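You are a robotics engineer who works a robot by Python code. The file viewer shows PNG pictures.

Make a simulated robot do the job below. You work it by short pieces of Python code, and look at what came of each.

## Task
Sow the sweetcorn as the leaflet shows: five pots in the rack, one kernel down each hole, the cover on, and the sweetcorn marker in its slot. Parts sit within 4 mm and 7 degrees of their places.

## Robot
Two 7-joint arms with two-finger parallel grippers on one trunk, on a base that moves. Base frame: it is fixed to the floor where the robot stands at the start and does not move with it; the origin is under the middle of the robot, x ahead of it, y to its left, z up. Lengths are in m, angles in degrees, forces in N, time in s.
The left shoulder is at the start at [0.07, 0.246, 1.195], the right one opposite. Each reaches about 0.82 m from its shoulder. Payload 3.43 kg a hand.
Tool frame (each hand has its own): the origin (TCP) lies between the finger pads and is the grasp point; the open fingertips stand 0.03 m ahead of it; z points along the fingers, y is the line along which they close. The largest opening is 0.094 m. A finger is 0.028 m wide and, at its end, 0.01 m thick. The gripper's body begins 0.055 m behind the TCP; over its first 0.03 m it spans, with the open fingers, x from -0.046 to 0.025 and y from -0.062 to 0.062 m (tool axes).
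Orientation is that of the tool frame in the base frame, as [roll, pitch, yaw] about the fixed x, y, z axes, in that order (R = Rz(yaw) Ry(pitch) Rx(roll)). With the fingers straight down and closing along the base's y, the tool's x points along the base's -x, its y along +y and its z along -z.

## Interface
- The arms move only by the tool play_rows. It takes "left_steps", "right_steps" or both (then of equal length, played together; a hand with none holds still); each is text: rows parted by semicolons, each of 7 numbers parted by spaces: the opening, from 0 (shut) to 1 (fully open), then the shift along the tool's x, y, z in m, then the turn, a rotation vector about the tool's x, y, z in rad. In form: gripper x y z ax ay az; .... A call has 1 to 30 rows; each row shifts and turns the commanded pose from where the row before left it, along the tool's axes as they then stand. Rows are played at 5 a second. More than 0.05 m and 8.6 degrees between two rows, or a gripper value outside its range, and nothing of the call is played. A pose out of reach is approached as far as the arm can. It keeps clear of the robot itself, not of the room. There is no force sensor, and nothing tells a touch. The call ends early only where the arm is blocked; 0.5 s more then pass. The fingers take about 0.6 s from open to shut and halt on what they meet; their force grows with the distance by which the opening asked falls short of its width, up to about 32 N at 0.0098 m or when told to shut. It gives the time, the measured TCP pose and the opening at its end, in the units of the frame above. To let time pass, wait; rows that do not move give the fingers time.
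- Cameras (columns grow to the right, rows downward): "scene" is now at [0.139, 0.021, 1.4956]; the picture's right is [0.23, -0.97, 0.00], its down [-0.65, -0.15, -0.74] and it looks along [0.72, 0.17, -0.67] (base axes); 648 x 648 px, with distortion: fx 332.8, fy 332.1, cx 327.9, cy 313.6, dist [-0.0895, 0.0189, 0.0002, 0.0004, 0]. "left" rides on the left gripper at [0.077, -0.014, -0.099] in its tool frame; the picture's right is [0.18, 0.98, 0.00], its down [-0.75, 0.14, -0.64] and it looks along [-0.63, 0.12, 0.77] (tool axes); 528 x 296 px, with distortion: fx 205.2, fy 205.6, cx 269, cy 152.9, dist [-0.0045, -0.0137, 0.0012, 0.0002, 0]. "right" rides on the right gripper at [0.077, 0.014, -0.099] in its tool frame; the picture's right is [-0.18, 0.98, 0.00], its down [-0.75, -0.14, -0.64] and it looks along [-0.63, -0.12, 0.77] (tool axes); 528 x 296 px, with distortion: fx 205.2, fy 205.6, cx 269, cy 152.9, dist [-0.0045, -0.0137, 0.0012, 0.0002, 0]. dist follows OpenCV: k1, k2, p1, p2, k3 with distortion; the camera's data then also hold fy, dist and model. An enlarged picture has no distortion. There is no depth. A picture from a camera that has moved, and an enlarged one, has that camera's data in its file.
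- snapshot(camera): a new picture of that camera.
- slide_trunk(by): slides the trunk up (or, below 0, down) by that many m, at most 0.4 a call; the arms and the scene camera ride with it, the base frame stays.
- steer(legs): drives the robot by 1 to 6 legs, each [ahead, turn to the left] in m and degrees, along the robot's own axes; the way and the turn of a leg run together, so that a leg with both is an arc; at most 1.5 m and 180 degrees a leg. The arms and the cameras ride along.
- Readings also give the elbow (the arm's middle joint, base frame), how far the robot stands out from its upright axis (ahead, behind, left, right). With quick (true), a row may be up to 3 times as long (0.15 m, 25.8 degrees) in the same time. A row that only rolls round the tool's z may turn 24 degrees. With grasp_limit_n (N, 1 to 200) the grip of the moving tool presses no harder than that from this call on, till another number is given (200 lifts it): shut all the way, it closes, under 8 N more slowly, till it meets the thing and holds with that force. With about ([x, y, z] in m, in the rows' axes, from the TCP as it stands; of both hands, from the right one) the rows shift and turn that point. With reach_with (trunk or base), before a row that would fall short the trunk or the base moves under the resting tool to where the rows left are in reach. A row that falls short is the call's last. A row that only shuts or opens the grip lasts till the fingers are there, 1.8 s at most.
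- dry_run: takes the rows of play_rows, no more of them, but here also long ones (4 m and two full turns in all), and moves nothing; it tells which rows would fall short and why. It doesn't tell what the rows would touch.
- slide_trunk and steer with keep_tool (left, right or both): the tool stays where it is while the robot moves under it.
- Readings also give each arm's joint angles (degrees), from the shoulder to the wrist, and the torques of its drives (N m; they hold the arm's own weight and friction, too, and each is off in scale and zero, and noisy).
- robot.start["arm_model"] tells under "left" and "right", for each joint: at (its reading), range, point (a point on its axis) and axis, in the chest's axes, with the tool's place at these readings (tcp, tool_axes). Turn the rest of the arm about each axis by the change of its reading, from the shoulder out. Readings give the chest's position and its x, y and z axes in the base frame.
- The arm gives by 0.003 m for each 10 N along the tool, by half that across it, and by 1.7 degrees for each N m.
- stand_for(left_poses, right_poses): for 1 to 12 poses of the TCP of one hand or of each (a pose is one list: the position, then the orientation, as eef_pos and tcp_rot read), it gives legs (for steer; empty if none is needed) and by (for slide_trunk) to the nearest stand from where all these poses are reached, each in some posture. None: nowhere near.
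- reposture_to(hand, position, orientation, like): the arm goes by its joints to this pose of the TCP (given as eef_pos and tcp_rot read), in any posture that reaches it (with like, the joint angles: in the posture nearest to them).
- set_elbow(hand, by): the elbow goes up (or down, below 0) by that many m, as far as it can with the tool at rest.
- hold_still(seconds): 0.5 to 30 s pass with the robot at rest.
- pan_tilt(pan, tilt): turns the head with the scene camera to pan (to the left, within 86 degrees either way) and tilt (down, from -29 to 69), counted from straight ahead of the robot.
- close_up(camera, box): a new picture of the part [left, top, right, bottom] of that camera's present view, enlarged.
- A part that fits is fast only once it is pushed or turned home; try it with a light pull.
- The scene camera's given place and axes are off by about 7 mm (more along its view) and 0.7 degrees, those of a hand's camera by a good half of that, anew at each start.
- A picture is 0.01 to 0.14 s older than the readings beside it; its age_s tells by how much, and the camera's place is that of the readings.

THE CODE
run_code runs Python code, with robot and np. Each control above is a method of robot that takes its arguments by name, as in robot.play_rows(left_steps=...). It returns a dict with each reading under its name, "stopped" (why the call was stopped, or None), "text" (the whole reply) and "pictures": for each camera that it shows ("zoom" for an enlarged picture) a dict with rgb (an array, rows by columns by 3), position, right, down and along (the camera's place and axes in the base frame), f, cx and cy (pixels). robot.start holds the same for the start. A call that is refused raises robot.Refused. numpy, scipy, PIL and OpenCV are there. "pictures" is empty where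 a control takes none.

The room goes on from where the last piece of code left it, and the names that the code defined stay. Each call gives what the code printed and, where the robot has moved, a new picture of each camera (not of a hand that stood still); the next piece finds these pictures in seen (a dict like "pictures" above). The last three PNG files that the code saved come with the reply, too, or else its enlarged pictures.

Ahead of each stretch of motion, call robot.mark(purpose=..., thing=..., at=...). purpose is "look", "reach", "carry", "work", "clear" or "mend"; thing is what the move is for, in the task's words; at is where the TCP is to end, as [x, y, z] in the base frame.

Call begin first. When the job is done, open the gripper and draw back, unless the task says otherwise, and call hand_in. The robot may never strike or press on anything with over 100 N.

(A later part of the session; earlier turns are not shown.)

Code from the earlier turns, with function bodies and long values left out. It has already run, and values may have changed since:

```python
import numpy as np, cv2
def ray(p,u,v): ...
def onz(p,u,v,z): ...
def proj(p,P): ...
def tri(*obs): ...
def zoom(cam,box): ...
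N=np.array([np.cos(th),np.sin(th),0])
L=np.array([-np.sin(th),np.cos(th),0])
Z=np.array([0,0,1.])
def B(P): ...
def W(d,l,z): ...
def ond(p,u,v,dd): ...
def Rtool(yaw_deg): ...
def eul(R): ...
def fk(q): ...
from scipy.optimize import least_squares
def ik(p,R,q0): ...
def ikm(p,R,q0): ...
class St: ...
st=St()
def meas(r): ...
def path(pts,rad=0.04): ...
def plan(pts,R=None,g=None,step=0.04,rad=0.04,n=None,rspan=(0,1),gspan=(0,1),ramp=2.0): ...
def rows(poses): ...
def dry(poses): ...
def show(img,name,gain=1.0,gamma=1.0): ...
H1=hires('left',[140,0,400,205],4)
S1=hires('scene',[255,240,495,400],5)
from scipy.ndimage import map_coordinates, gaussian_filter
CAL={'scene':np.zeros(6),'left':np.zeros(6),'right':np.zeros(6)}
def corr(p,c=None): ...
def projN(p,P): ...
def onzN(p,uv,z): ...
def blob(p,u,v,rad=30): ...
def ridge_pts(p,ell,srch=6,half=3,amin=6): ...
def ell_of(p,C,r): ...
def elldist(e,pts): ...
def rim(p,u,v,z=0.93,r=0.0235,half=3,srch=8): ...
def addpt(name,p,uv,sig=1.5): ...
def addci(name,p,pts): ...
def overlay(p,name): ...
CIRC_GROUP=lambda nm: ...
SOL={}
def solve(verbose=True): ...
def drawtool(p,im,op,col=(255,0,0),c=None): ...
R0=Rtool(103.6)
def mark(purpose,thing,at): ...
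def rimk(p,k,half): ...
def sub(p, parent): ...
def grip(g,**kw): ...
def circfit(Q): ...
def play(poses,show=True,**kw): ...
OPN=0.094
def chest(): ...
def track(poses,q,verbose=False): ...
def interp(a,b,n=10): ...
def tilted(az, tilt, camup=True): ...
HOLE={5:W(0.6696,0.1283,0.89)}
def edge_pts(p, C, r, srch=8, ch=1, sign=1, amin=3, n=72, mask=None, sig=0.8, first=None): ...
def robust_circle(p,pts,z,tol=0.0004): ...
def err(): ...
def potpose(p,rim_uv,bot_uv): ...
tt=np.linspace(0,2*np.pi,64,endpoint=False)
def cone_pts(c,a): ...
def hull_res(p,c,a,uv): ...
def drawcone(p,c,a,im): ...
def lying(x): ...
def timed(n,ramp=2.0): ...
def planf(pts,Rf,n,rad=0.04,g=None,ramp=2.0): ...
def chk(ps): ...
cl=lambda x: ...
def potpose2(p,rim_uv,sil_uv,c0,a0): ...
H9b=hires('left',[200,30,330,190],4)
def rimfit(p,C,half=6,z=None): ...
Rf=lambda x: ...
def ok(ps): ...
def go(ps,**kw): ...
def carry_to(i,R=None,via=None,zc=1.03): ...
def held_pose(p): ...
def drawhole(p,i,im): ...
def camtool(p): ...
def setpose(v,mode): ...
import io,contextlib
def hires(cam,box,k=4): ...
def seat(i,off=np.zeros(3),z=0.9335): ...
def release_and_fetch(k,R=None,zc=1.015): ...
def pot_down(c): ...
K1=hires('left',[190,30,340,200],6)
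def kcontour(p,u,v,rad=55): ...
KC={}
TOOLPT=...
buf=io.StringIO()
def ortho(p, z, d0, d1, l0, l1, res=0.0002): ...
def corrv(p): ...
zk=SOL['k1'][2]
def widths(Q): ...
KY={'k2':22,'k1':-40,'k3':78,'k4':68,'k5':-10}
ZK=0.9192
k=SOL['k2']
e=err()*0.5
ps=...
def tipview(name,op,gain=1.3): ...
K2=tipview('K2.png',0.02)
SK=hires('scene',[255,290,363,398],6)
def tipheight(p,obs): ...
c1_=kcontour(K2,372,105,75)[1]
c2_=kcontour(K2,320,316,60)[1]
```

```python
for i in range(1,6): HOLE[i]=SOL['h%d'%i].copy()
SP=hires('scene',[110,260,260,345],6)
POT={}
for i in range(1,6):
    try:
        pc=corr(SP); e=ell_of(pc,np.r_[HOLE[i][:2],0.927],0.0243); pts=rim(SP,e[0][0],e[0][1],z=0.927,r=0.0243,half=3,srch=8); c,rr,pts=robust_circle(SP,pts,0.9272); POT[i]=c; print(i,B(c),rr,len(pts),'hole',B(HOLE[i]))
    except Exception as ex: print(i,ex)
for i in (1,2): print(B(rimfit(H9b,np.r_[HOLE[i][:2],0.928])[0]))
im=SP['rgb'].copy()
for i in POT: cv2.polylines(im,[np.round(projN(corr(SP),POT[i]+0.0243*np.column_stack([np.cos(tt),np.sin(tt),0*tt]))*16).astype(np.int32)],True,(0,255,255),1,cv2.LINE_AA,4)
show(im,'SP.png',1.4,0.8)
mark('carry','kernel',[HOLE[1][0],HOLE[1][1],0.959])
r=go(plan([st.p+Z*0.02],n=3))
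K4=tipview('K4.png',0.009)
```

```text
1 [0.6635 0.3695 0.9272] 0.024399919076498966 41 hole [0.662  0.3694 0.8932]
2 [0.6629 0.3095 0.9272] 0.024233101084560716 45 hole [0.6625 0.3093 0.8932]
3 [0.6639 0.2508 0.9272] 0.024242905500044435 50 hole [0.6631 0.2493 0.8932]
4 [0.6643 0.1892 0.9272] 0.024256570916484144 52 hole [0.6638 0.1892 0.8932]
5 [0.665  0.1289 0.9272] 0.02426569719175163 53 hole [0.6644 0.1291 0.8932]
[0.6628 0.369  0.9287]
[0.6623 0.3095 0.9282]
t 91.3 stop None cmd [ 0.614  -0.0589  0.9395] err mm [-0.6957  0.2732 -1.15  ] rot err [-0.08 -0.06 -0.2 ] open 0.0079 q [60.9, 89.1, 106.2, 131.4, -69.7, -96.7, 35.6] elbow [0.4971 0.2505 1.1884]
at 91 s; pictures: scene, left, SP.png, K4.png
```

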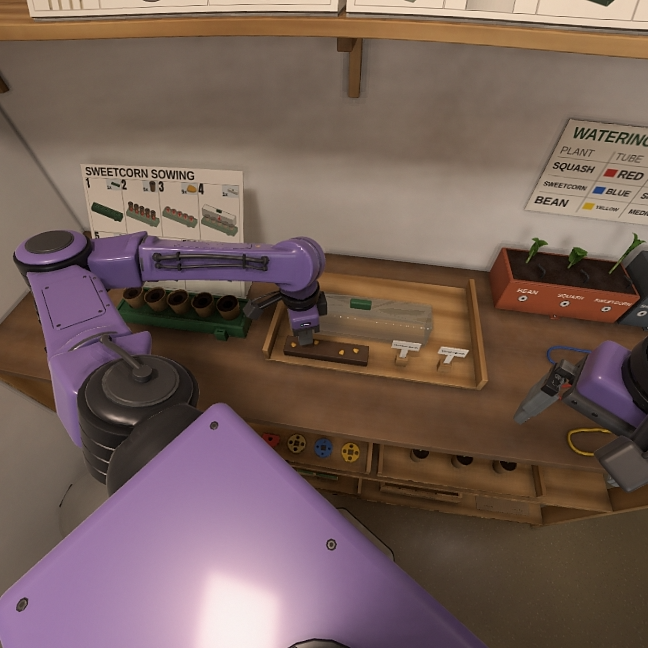

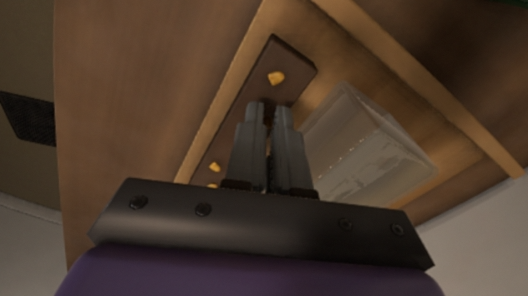

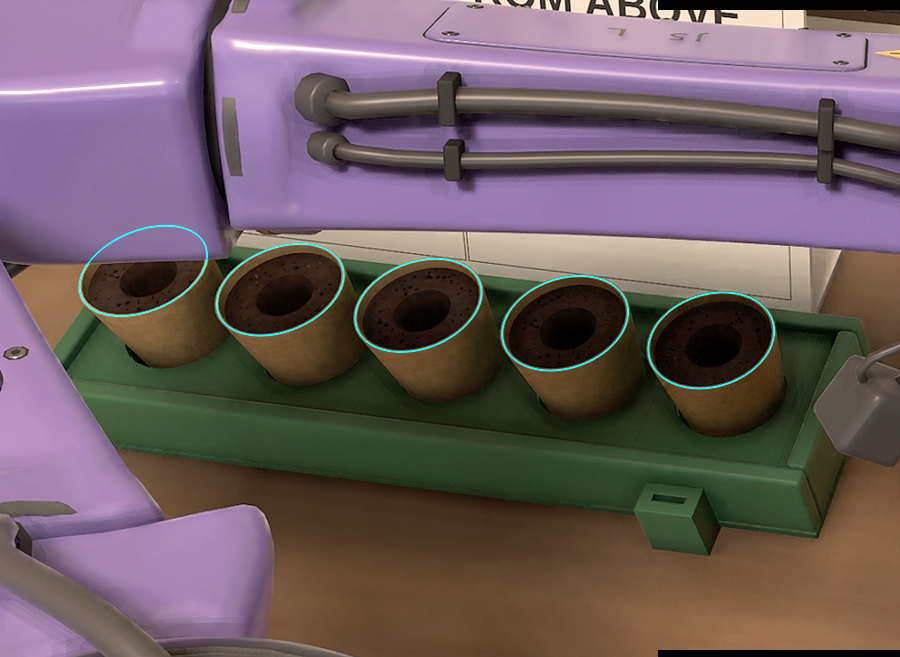

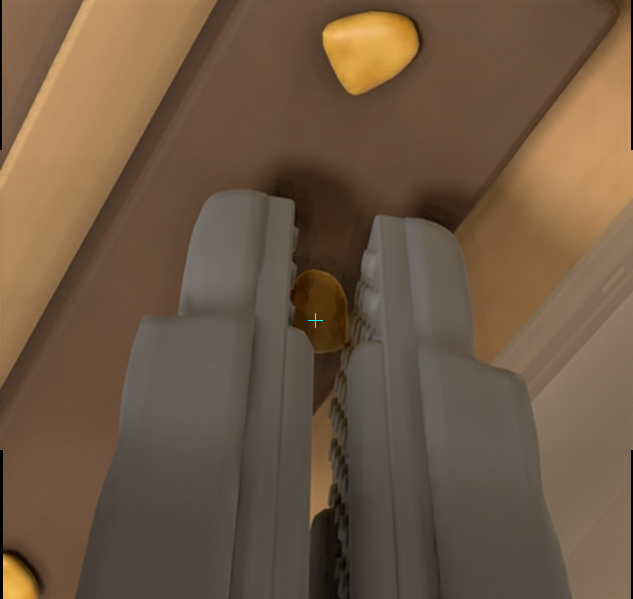

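```python
for i in POT: POT[i]=POT[i]-N*0.0006-L*0.0003; POT[i][2]=0.928
ZD=0.9602
def kcarry(i):
    c=POT[i]; mark('carry','kernel',[c[0],c[1],ZD]); b=B(st.p)
    ps=plan([[st.p[0],st.p[1],0.988],W(min(b[0]+0.01,0.625),max(b[1]+0.05,0.02),0.99),[c[0],c[1],0.99],[c[0],c[1],ZD]],R0,rad=[0.035,0.04,0.022],rspan=(0.12,0.85),step=0.036,ramp=3); chk(ps)
    return go(ps)
def aimview(i,name):
    p=hires('left',[195,0,345,175],4); tp,tR=p['tcp']; im=p['rgb'].copy()
    kp=tp+tR@np.array([0,0,0.028])
    for rad,z,col in ((0.0243,0.928,(0,255,255)),(0.0055,0.9235,(255,0,0))):
        cv2.polylines(im,[np.round(projN(corr(p),np.r_[kp[:2],z]+rad*np.column_stack([np.cos(tt),np.sin(tt),0*tt]))*16).astype(np.int32)],True,col,1,cv2.LINE_AA,4)
    show(im,name,1.5,0.7); print('kernel - pot mm',B(kp-POT[i])*1000); return p
r=kcarry(1); A1=aimview(1,'A1.png')
```

```text
rows 17 max step 0.035 turn 2.2
t 95.2 stop None cmd [0.6629 0.3692 0.9602] err mm [-0.4526  1.7168  0.4   ] rot err [0.12 0.34 0.  ] open 0.0079 q [77.7, 122.8, 86.7, 87.0, -55.4, -92.0, -68.0] elbow [0.3449 0.309  1.2218]
kernel - pot mm [-0.5992  1.8145  4.6006]
at 95 s; pictures: scene, left, A1.png
```

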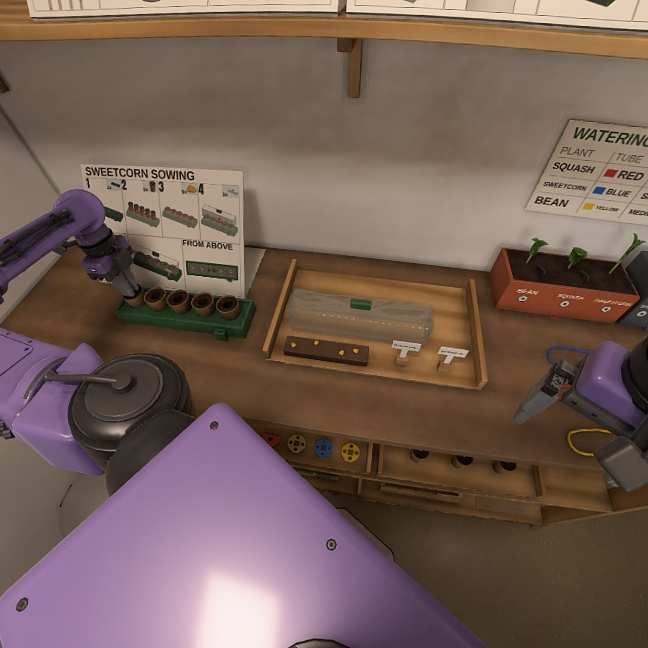

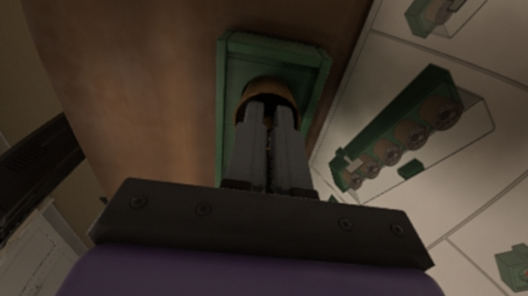

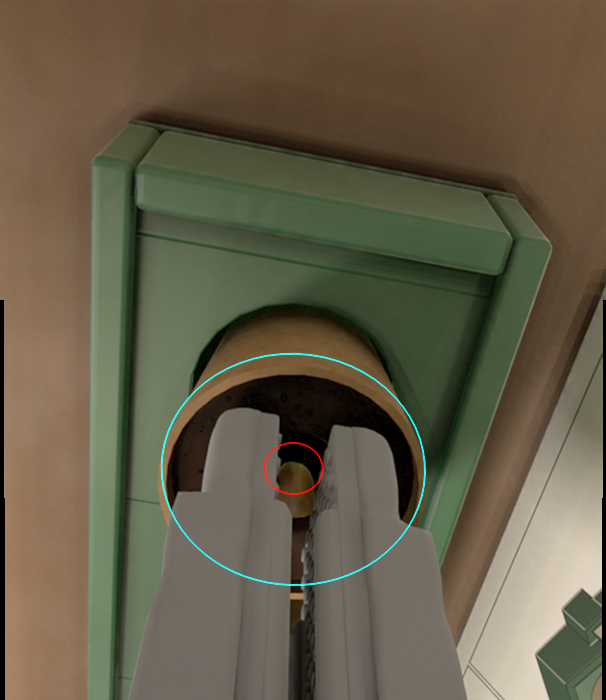

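```python
r=go(plan([st.p-L*0.0026-Z*0.0005],n=2)); A1b=aimview(1,'A1.png')
```

```text
t 95.9 stop None cmd [0.6629 0.3666 0.9597] err mm [0.3234 1.1454 0.7   ] rot err [0.15 0.24 0.  ] open 0.0079 q [77.6, 123.1, 86.7, 87.9, -55.6, -91.7, -67.5] elbow [0.3384 0.3086 1.2227]
kernel - pot mm [ 0.2257 -1.3569  4.4003]
at 96 s; pictures: scene, left, A1.png
```

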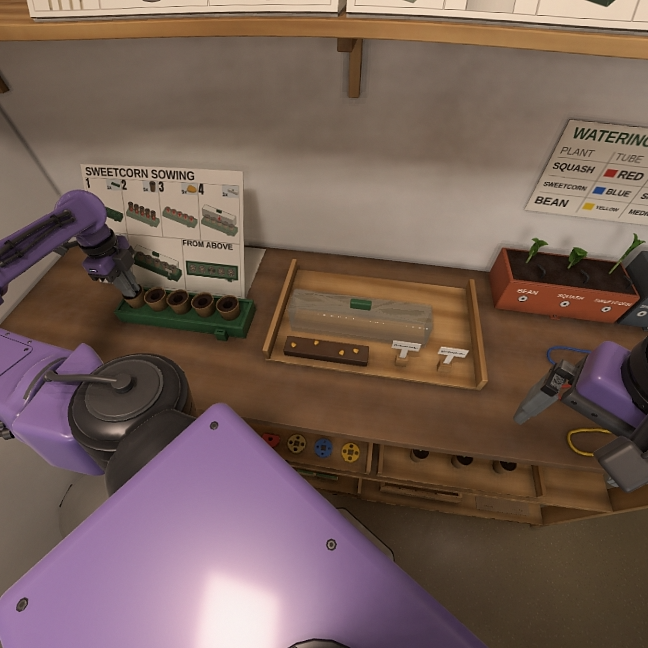

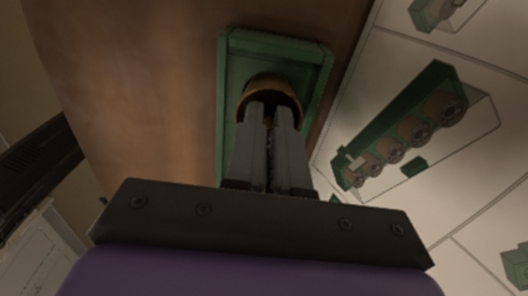

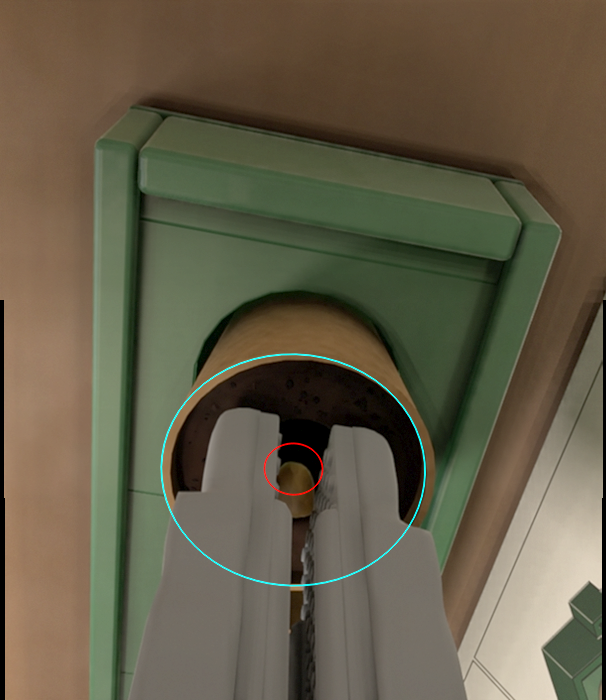

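```python
def drop():
    mark('clear','kernel',st.p); return go([(st.p.copy(),st.R.copy(),x/OPN) for x in (0.012,0.018)])
r=drop(); A1c=aimview(1,'A1.png')
```

```text
t 96.4 stop None cmd [0.6629 0.3666 0.9597] err mm [0.3704 1.3398 0.5   ] rot err [0.12 0.34 0.  ] open 0.0176 q [77.6, 123.1, 86.6, 87.8, -55.6, -91.7, -67.5] elbow [0.3384 0.3086 1.2227]
kernel - pot mm [ 0.2238 -1.1625  4.2006]
at 96 s; pictures: scene, left, A1.png
```

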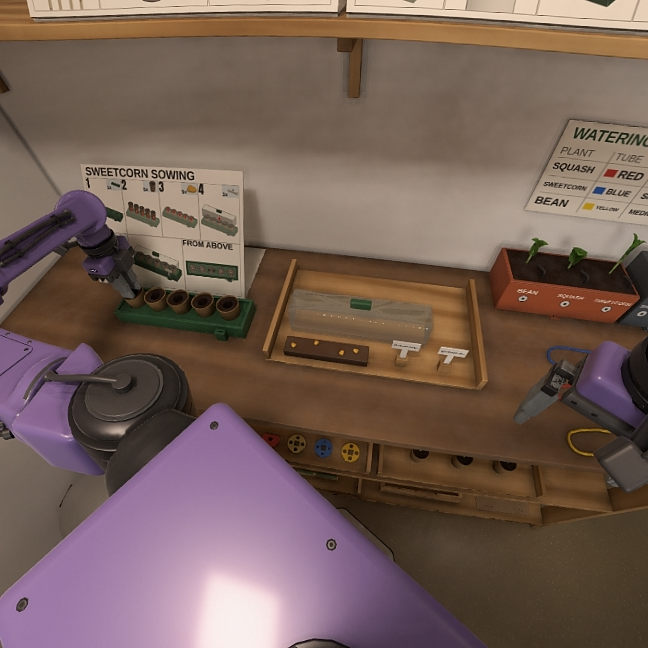

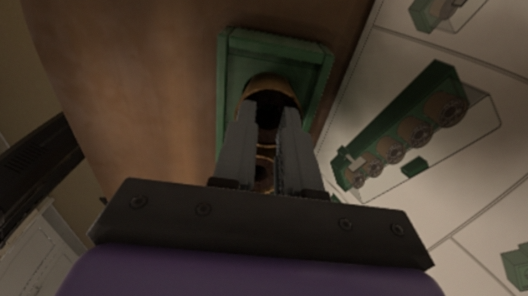

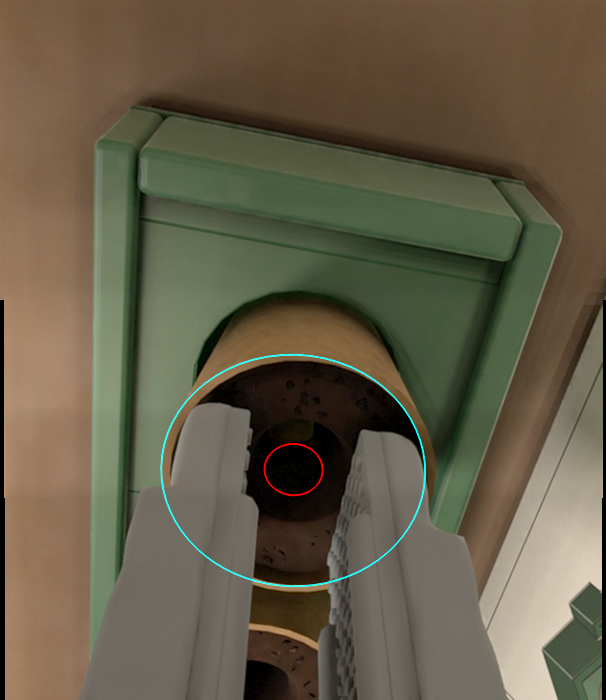

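```python
ZK=0.9188
def kfetch(k):
    c=SOL[k]; mark('reach','kernel',[c[0],c[1],ZK]); b=B(c)
    ps=plan([[st.p[0],st.p[1],0.988],W(0.62,max(b[1]+0.05,0.03),0.988),[c[0],c[1],0.975],[c[0],c[1],0.935]],Rtool(103.6+KY[k]),g=0.021/OPN,rad=[0.022,0.04,0.03],rspan=(0.08,0.85),gspan=(0.1,0.2),step=0.04,ramp=2)
    R=ps[-1][1]; g=ps[-1][2]
    ps=ps[:-1]+[(np.array([c[0],c[1],z]),R,g) for z in (0.932,0.9235,ZK+0.0005,ZK)]
    chk(ps); return go(ps)
r=kfetch('k1'); K5=tipview('K5.png',0.02)
```

```text
rows 16 max step 0.042 turn 4.7
t 99.9 stop None cmd [ 0.604  -0.0343  0.9188] err mm [0.2517 0.4544 1.2   ] rot err [0. 0. 0.] open 0.0211 q [67.5, 94.1, 94.8, 133.2, -74.2, -90.8, -31.2] elbow [0.4761 0.2643 1.1955]
at 100 s; pictures: scene, left, K5.png
```

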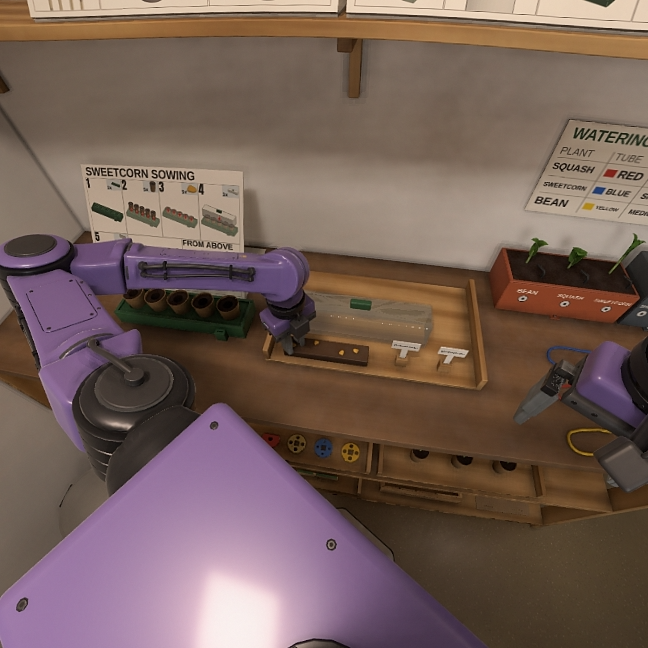

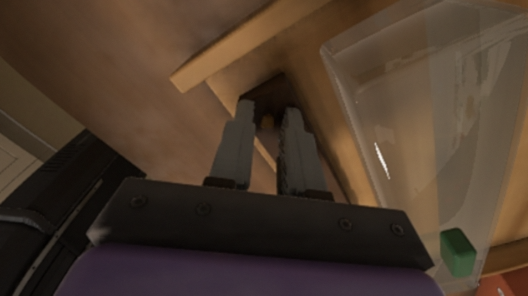

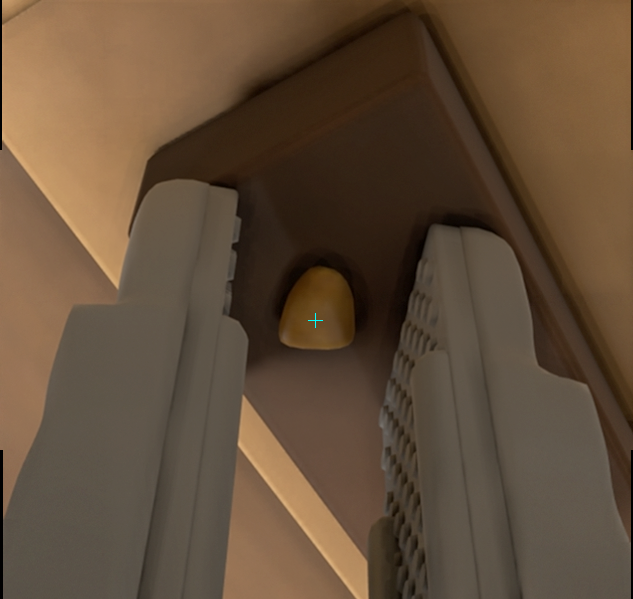

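```python
def kgrip(dz=0.0):
    r=go([(st.p+Z*dz,st.R.copy(),x/OPN) for x in (0.014,0.0105,0.0065,0.0065)]); assert r['left_opening']>0.0073,r['left_opening']; return r
def kcarry(i,off=np.zeros(3)):
    c=POT[i]+off; mark('carry','kernel',[c[0],c[1],ZD]); b=B(st.p)
    ps=plan([[st.p[0],st.p[1],0.988],W(min(b[0]+0.01,0.625),max(b[1]+0.05,0.02),0.99),[c[0],c[1],0.99],[c[0],c[1],ZD+0.002]],R0,rad=[0.035,0.04,0.022],rspan=(0.12,0.85),step=0.036,ramp=3)
    ps+=[(np.array([c[0],c[1],ZD]),R0,st.g)]; chk(ps)
    return go(ps)
ZD=0.9598
r=kgrip(-0.0005); K6=tipview('K6.png',0.009)
r=kcarry(2,-L*0.0015); A2=aimview(2,'A2.png')
```

```text
t 102.2 stop None cmd [ 0.604  -0.0343  0.9183] err mm [-0.4961 -0.0849  2.    ] rot err [-0.04 -0.09  0.  ] open 0.0079 q [67.5, 94.2, 94.7, 133.3, -74.4, -90.7, -31.1] elbow [0.4761 0.2643 1.1955]
rows 16 max step 0.035 turn 4.6
t 105.8 stop None cmd [0.6623 0.3077 0.9598] err mm [-0.5902  0.3442  0.3   ] rot err [0.15 0.24 0.2 ] open 0.0078 q [76.8, 124.3, 88.4, 99.0, -57.4, -91.3, -57.4] elbow [0.3355 0.3094 1.2262]
kernel - pot mm [-0.6883 -1.0584  4.1003]
at 106 s; pictures: scene, left, K6.png, A2.png
```

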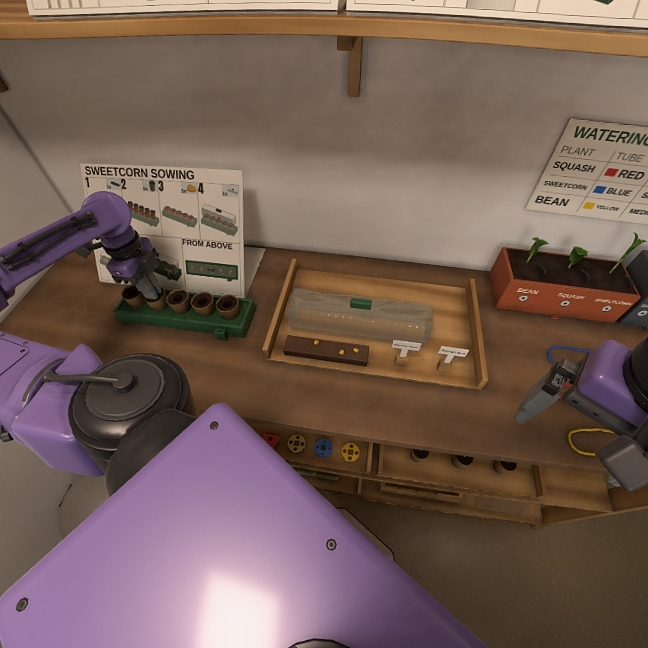

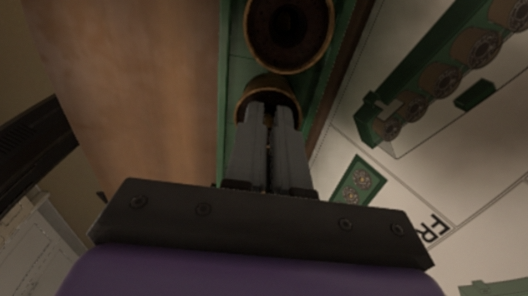

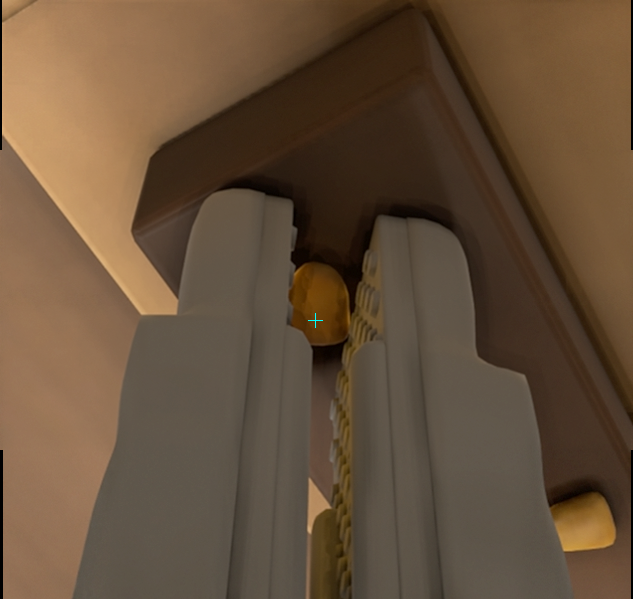

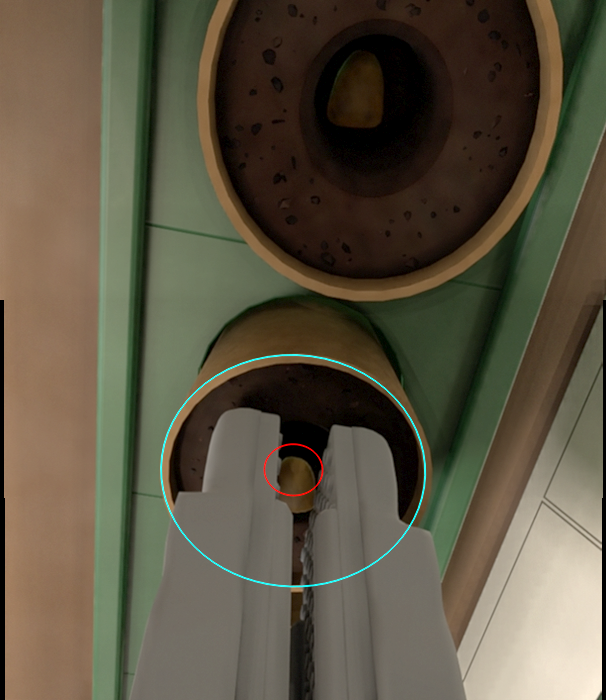

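```python
r=drop(); A2b=aimview(2,'A2.png')
ZK=0.9197
r=kfetch('k3'); K7=tipview('K7.png',0.02)
```

```text
t 106.5 stop None cmd [0.6623 0.3077 0.9598] err mm [-0.319  -0.2359 -0.1   ] rot err [0.05 0.22 0.2 ] open 0.0175 q [76.8, 124.2, 88.3, 99.0, -57.5, -91.2, -57.3] elbow [0.3355 0.3094 1.2262]
kernel - pot mm [-0.4169 -1.6873  3.7002]
rows 19 max step 0.032 turn 7.2
t 111.0 stop None cmd [ 0.6175 -0.0815  0.9197] err mm [-0.878   0.8657  0.7   ] rot err [-0.01  0.2   0.2 ] open 0.0231 q [50.6, 82.7, 114.9, 128.2, -72.4, -98.2, 94.8] elbow [0.5153 0.2354 1.1642]
at 111 s; pictures: scene, left, A2.png, K7.png
```

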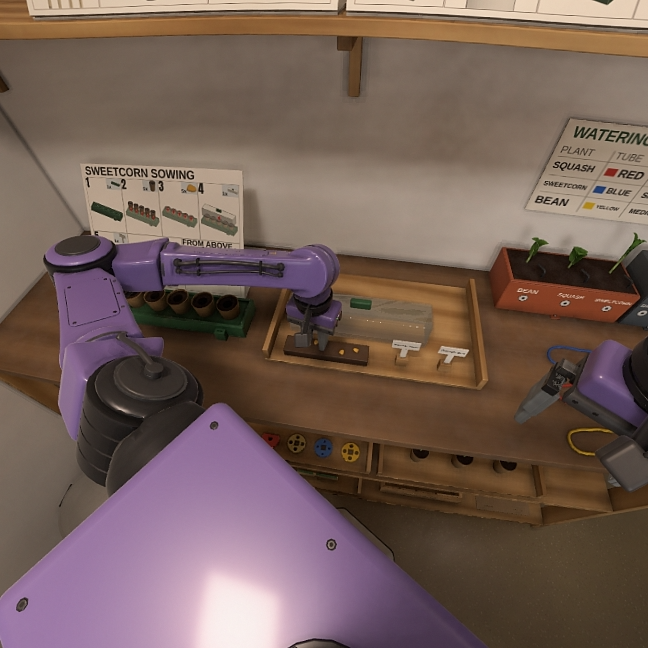

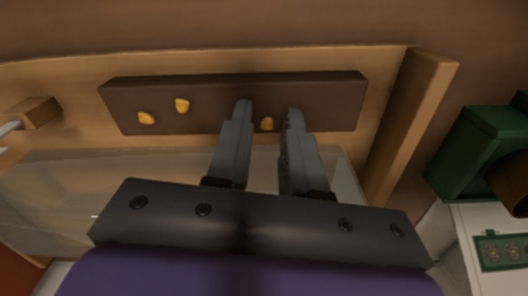

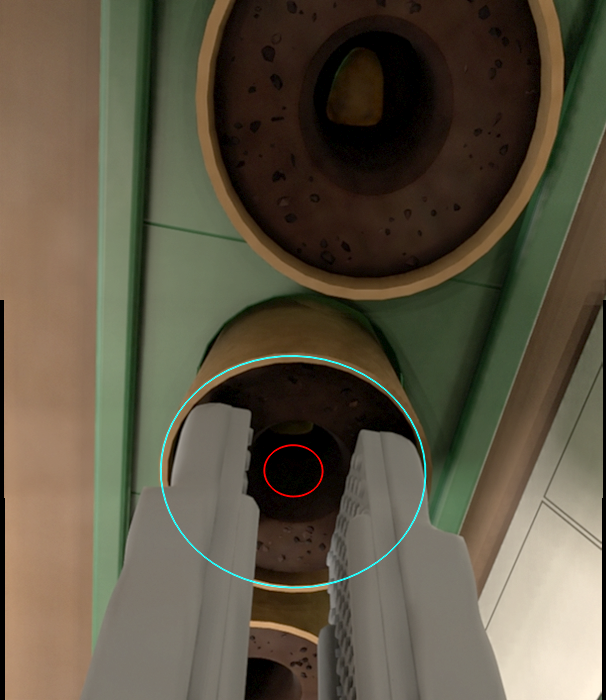

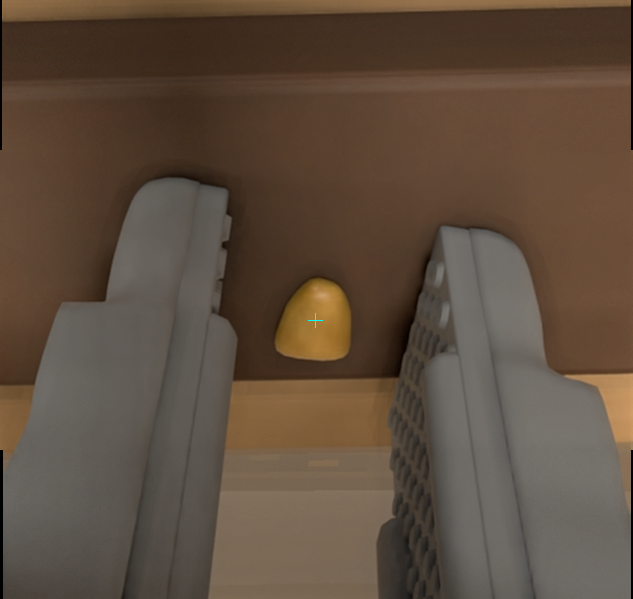

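```python
r=kgrip(-0.0004); K8=tipview('K8.png',0.009)
r=kcarry(3,-L*0.0008+N*0.0004); A3=aimview(3,'A3.png')
```

```text
t 112.9 stop None cmd [ 0.6175 -0.0815  0.9193] err mm [-0.9752  0.8892  1.1   ] rot err [-0.   0.1  0.2] open 0.0073 q [50.6, 82.7, 114.8, 128.2, -72.5, -98.1, 94.8] elbow [0.5153 0.2354 1.1642]
Traceback (most recent call last):
  File "code65", line 2, in <module>
    r=kgrip(-0.0004); K8=tipview('K8.png',0.009)
  File "code63", line 3, in kgrip
    r=go([(st.p+Z*dz,st.R.copy(),x/OPN) for x in (0.014,0.0105,0.0065,0.0065)]); assert r['left_opening']>0.0073,r['left_opening']; return r
                                                                                        ^^^^^^^^^^^^^^^^^^^^^^^^
AssertionError: 0.0073
at 113 s; pictures: scene, left
```

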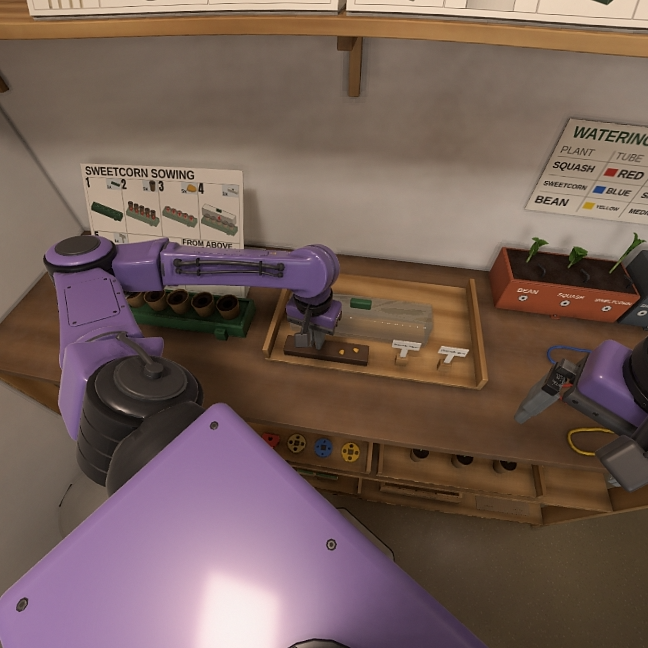

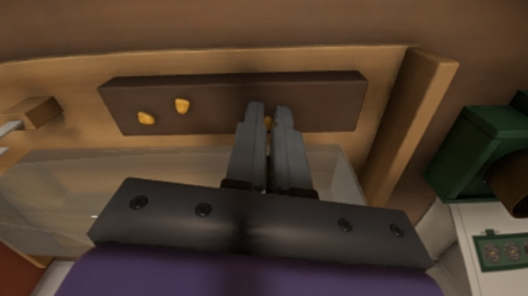

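```python
K8=tipview('K8.png',0.009)
a=K8['rgb'][180:420,200:460]; b=K6['rgb'][180:420,200:460]; c_=K4['rgb'][180:420,200:460]
show(cv2.resize(np.hstack([a,b,c_]),None,fx=1.6,fy=1.6,interpolation=cv2.INTER_CUBIC),'cmp.png',1.5,0.8)
```

```text
at 113 s; pictures: K8.png, cmp.png
```

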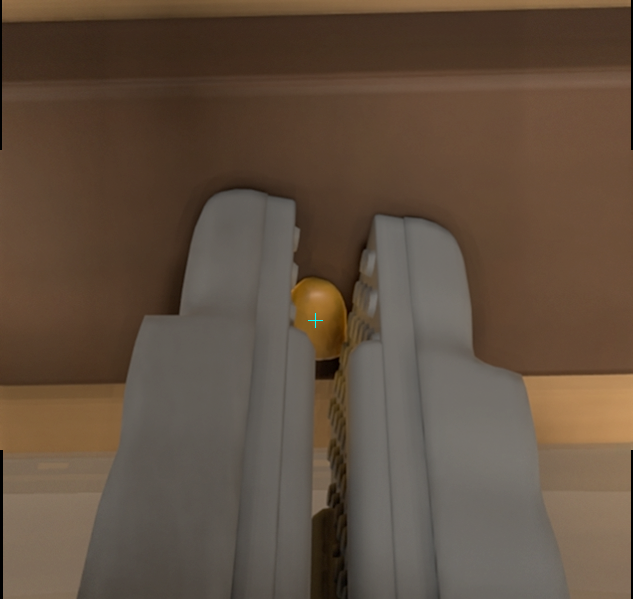

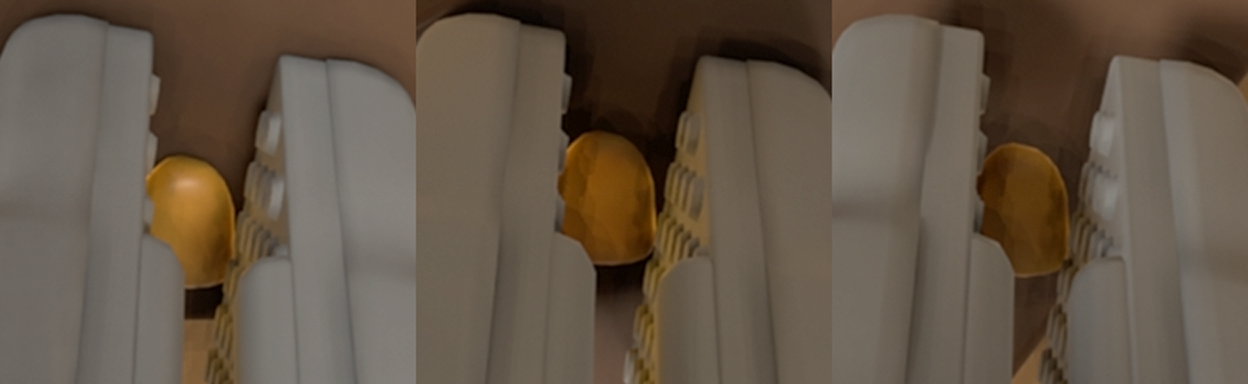

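```python
r=kcarry(3,-L*0.0008+N*0.0004); A3=aimview(3,'A3.png')
```

```text
rows 19 max step 0.027 turn 7.1
t 117.1 stop None cmd [0.6637 0.2497 0.9598] err mm [0.3994 0.576  0.3   ] rot err [ 0.22 -0.05  0.3 ] open 0.0073 q [71.4, 123.0, 91.9, 107.8, -58.8, -87.8, -48.5] elbow [0.3424 0.3082 1.2405]
kernel - pot mm [ 0.8477 -0.126   4.1002]
at 117 s; pictures: scene, left, A3.png
```

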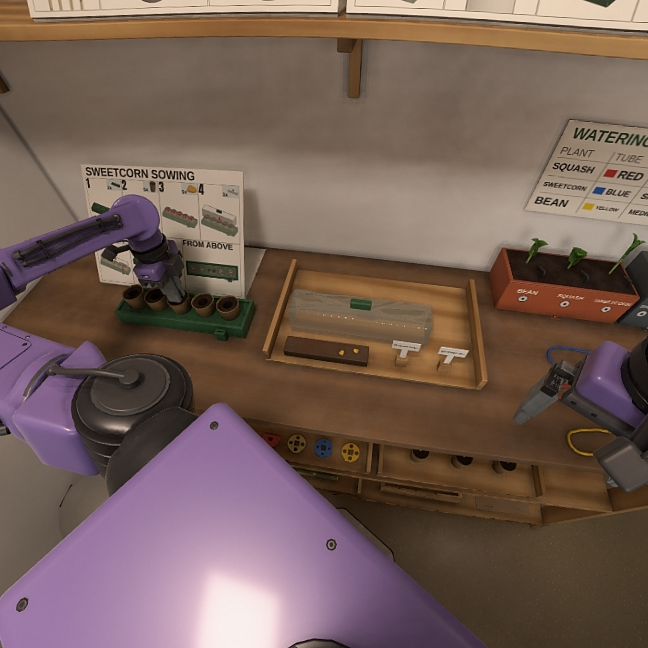

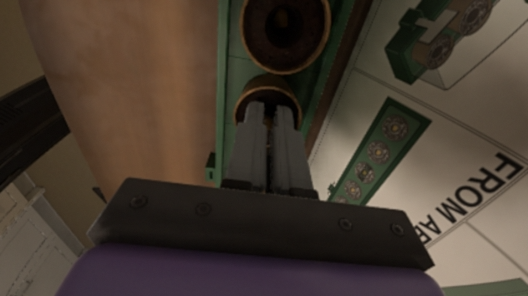

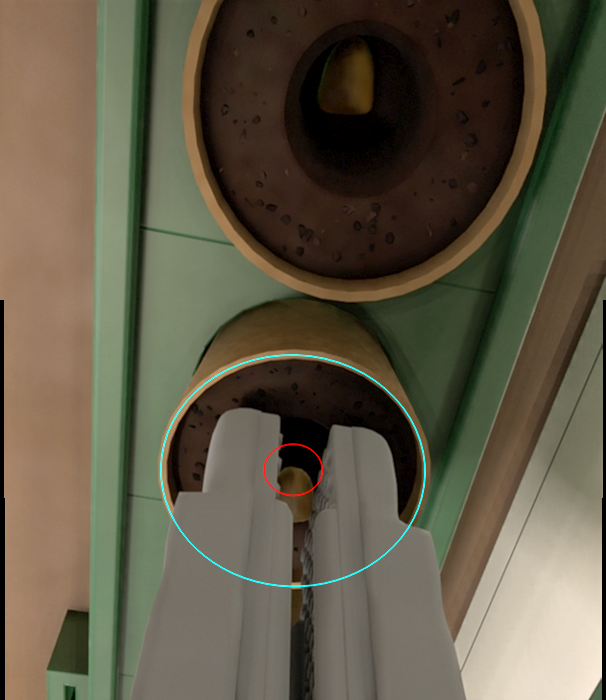

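```python
r=drop(); A3b=aimview(3,'A3.png')
r=kfetch('k4'); K9=tipview('K9.png',0.02)
```

```text
t 118.1 stop None cmd [0.6637 0.2497 0.9598] err mm [-0.2983 -0.1812 -0.5   ] rot err [ 0.12 -0.07  0.3 ] open 0.0179 q [71.4, 123.1, 91.8, 107.9, -58.9, -87.7, -48.5] elbow [0.343  0.3029 1.2398]
kernel - pot mm [ 0.1504 -0.9321  3.3001]
rows 18 max step 0.034 turn 6.8
t 122.5 stop None cmd [ 0.602  -0.1386  0.9197] err mm [ 0.6701 -0.2548  1.2   ] rot err [0.01 0.1  0.4 ] open 0.0227 q [49.2, 69.8, 117.5, 125.9, -72.8, -107.6, 97.1] elbow [0.5434 0.1892 1.1252]
at 123 s; pictures: scene, left, A3.png, K9.png
```

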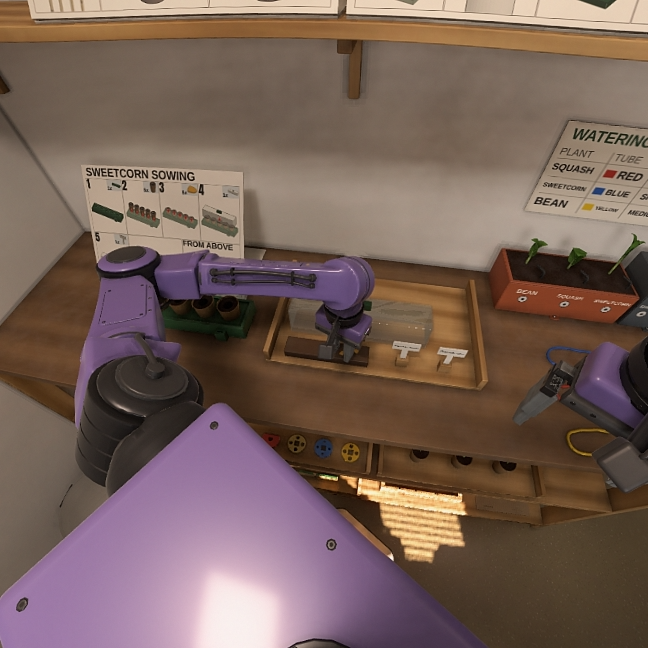

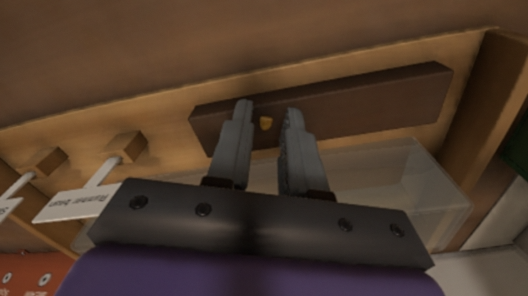

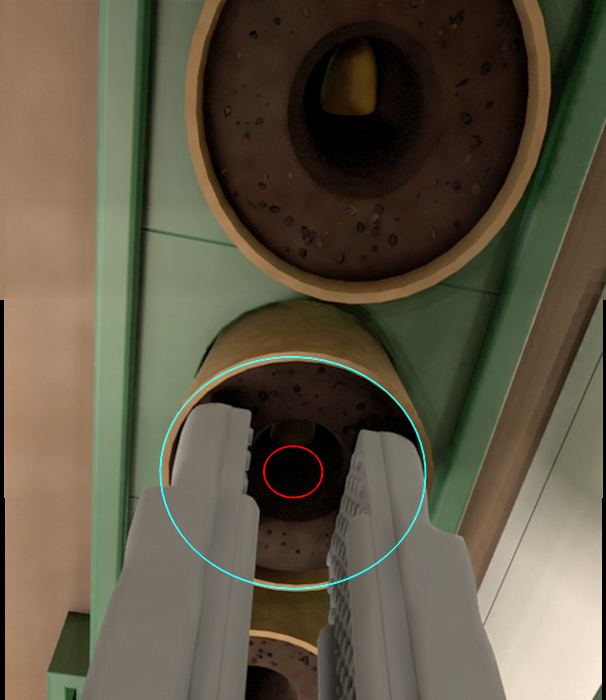

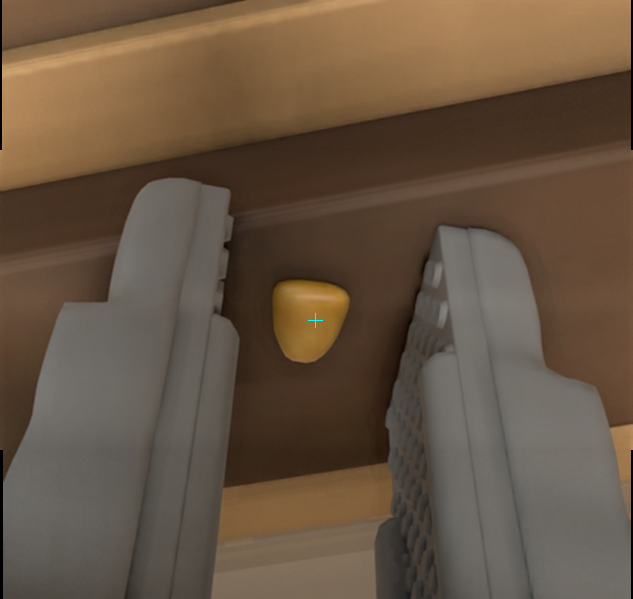

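```python
def kgrip(dz=0.0):
    r=go([(st.p+Z*dz,st.R.copy(),x/OPN) for x in (0.014,0.0102,0.0061,0.0061)]); assert r['left_opening']>0.0068,r['left_opening']; return r
r=kgrip(-0.0007); K10=tipview('K10.png',0.009)
r=kcarry(4,-L*0.0008+N*0.0004); A4=aimview(4,'A4.png')
SK=hires('scene',[275,300,383,408],6); show(SK['rgb'],'SK.png',1.3,0.8); print(B(onz(corr(SK),*blob(SK,*projN(corr(SK),SOL['k5'])[0]),SOL['k5'][2])),B(SOL['k5']))
```

```text
t 124.2 stop None cmd [ 0.602  -0.1386  0.919 ] err mm [ 0.1607 -0.2344  1.9   ] rot err [ 0.  -0.   0.4] open 0.0083 q [49.2, 69.9, 117.4, 126.1, -73.0, -107.3, 97.0] elbow [0.5434 0.1892 1.1252]
rows 17 max step 0.032 turn 7.2
t 128.0 stop None cmd [0.6641 0.1881 0.9598] err mm [ 1.0662 -0.041   0.4   ] rot err [0.12 0.34 0.1 ] open 0.0083 q [67.1, 119.7, 96.7, 114.7, -59.6, -87.7, -37.7] elbow [0.3628 0.3034 1.2442]
kernel - pot mm [ 1.3194 -0.7435  4.2006]
[ 0.6108 -0.1686  0.8919] [ 0.6108 -0.1679  0.8919]
at 128 s; pictures: scene, left, K10.png, A4.png, SK.png
```

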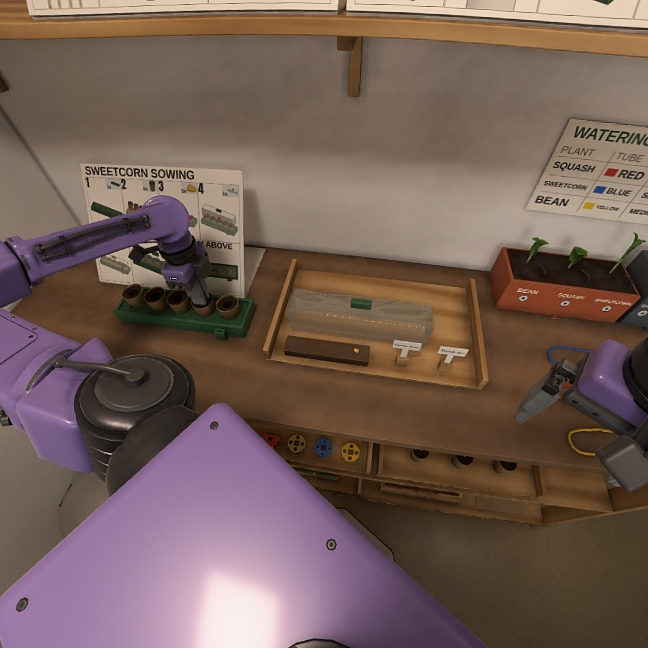

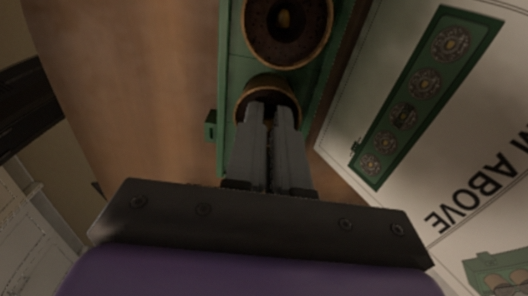

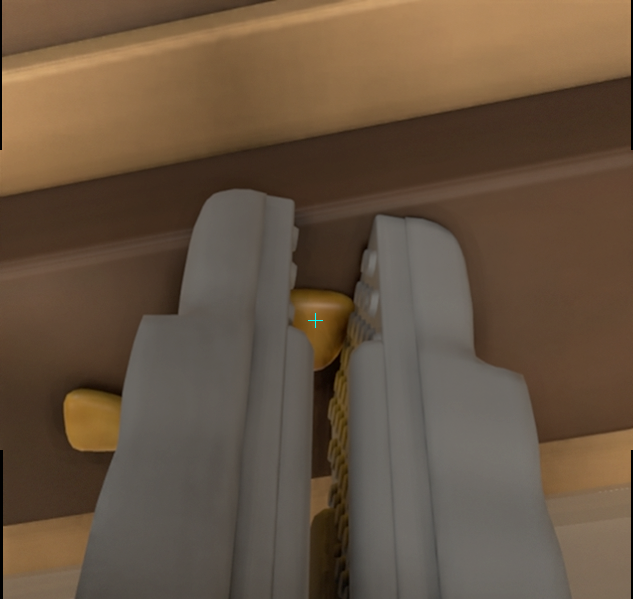

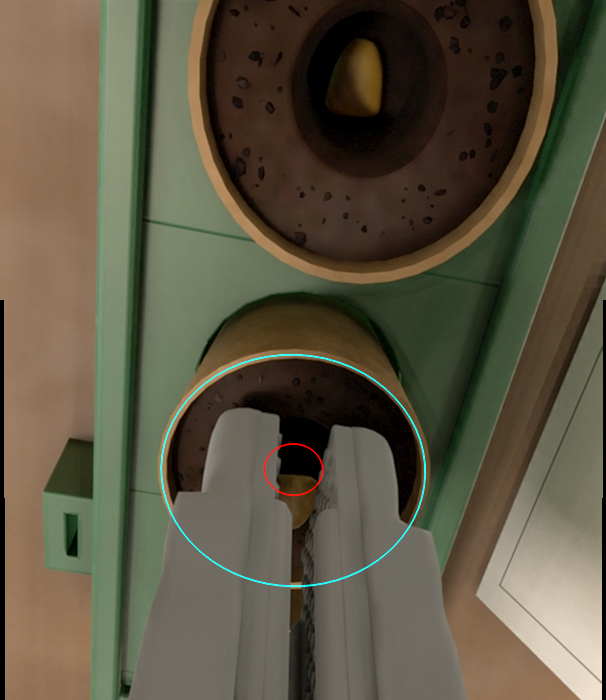

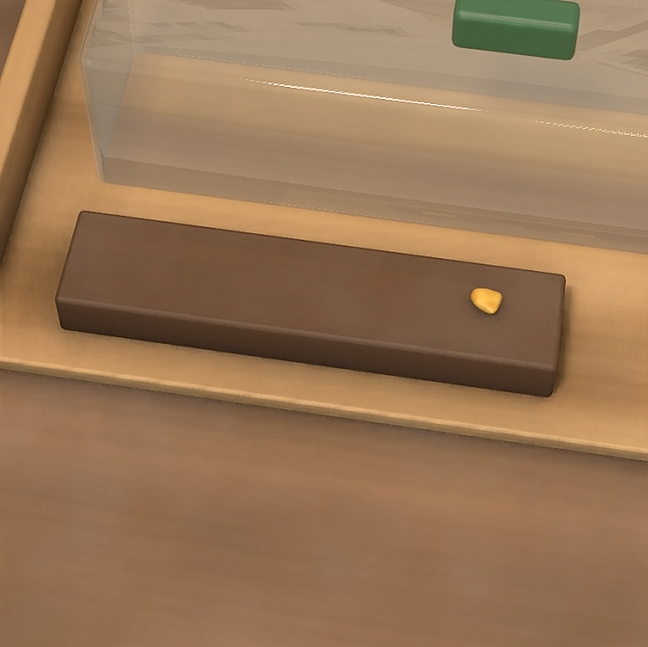

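```python
r=drop(); A4b=aimview(4,'A4.png')
SOL['k5']=SOL['k5']-L*0.0003
r=kfetch('k5'); K11=tipview('K11.png',0.02)
```

```text
t 128.7 stop None cmd [0.6641 0.1881 0.9598] err mm [1.3076 0.1064 0.    ] rot err [0.12 0.34 0.1 ] open 0.018 q [67.1, 119.6, 96.7, 114.6, -59.7, -87.6, -37.8] elbow [0.3628 0.3034 1.2442]
kernel - pot mm [ 1.5608 -0.5962  3.8006]
rows 15 max step 0.041 turn 1.3
t 131.9 stop None cmd [ 0.6108 -0.1682  0.9197] err mm [0.2432 0.2225 0.2   ] rot err [0.19 0.11 0.1 ] open 0.0206 q [58.6, 64.2, 109.1, 121.2, -71.6, -108.0, 21.0] elbow [0.5613 0.1627 1.1269]
at 132 s; pictures: scene, left, A4.png, K11.png
```

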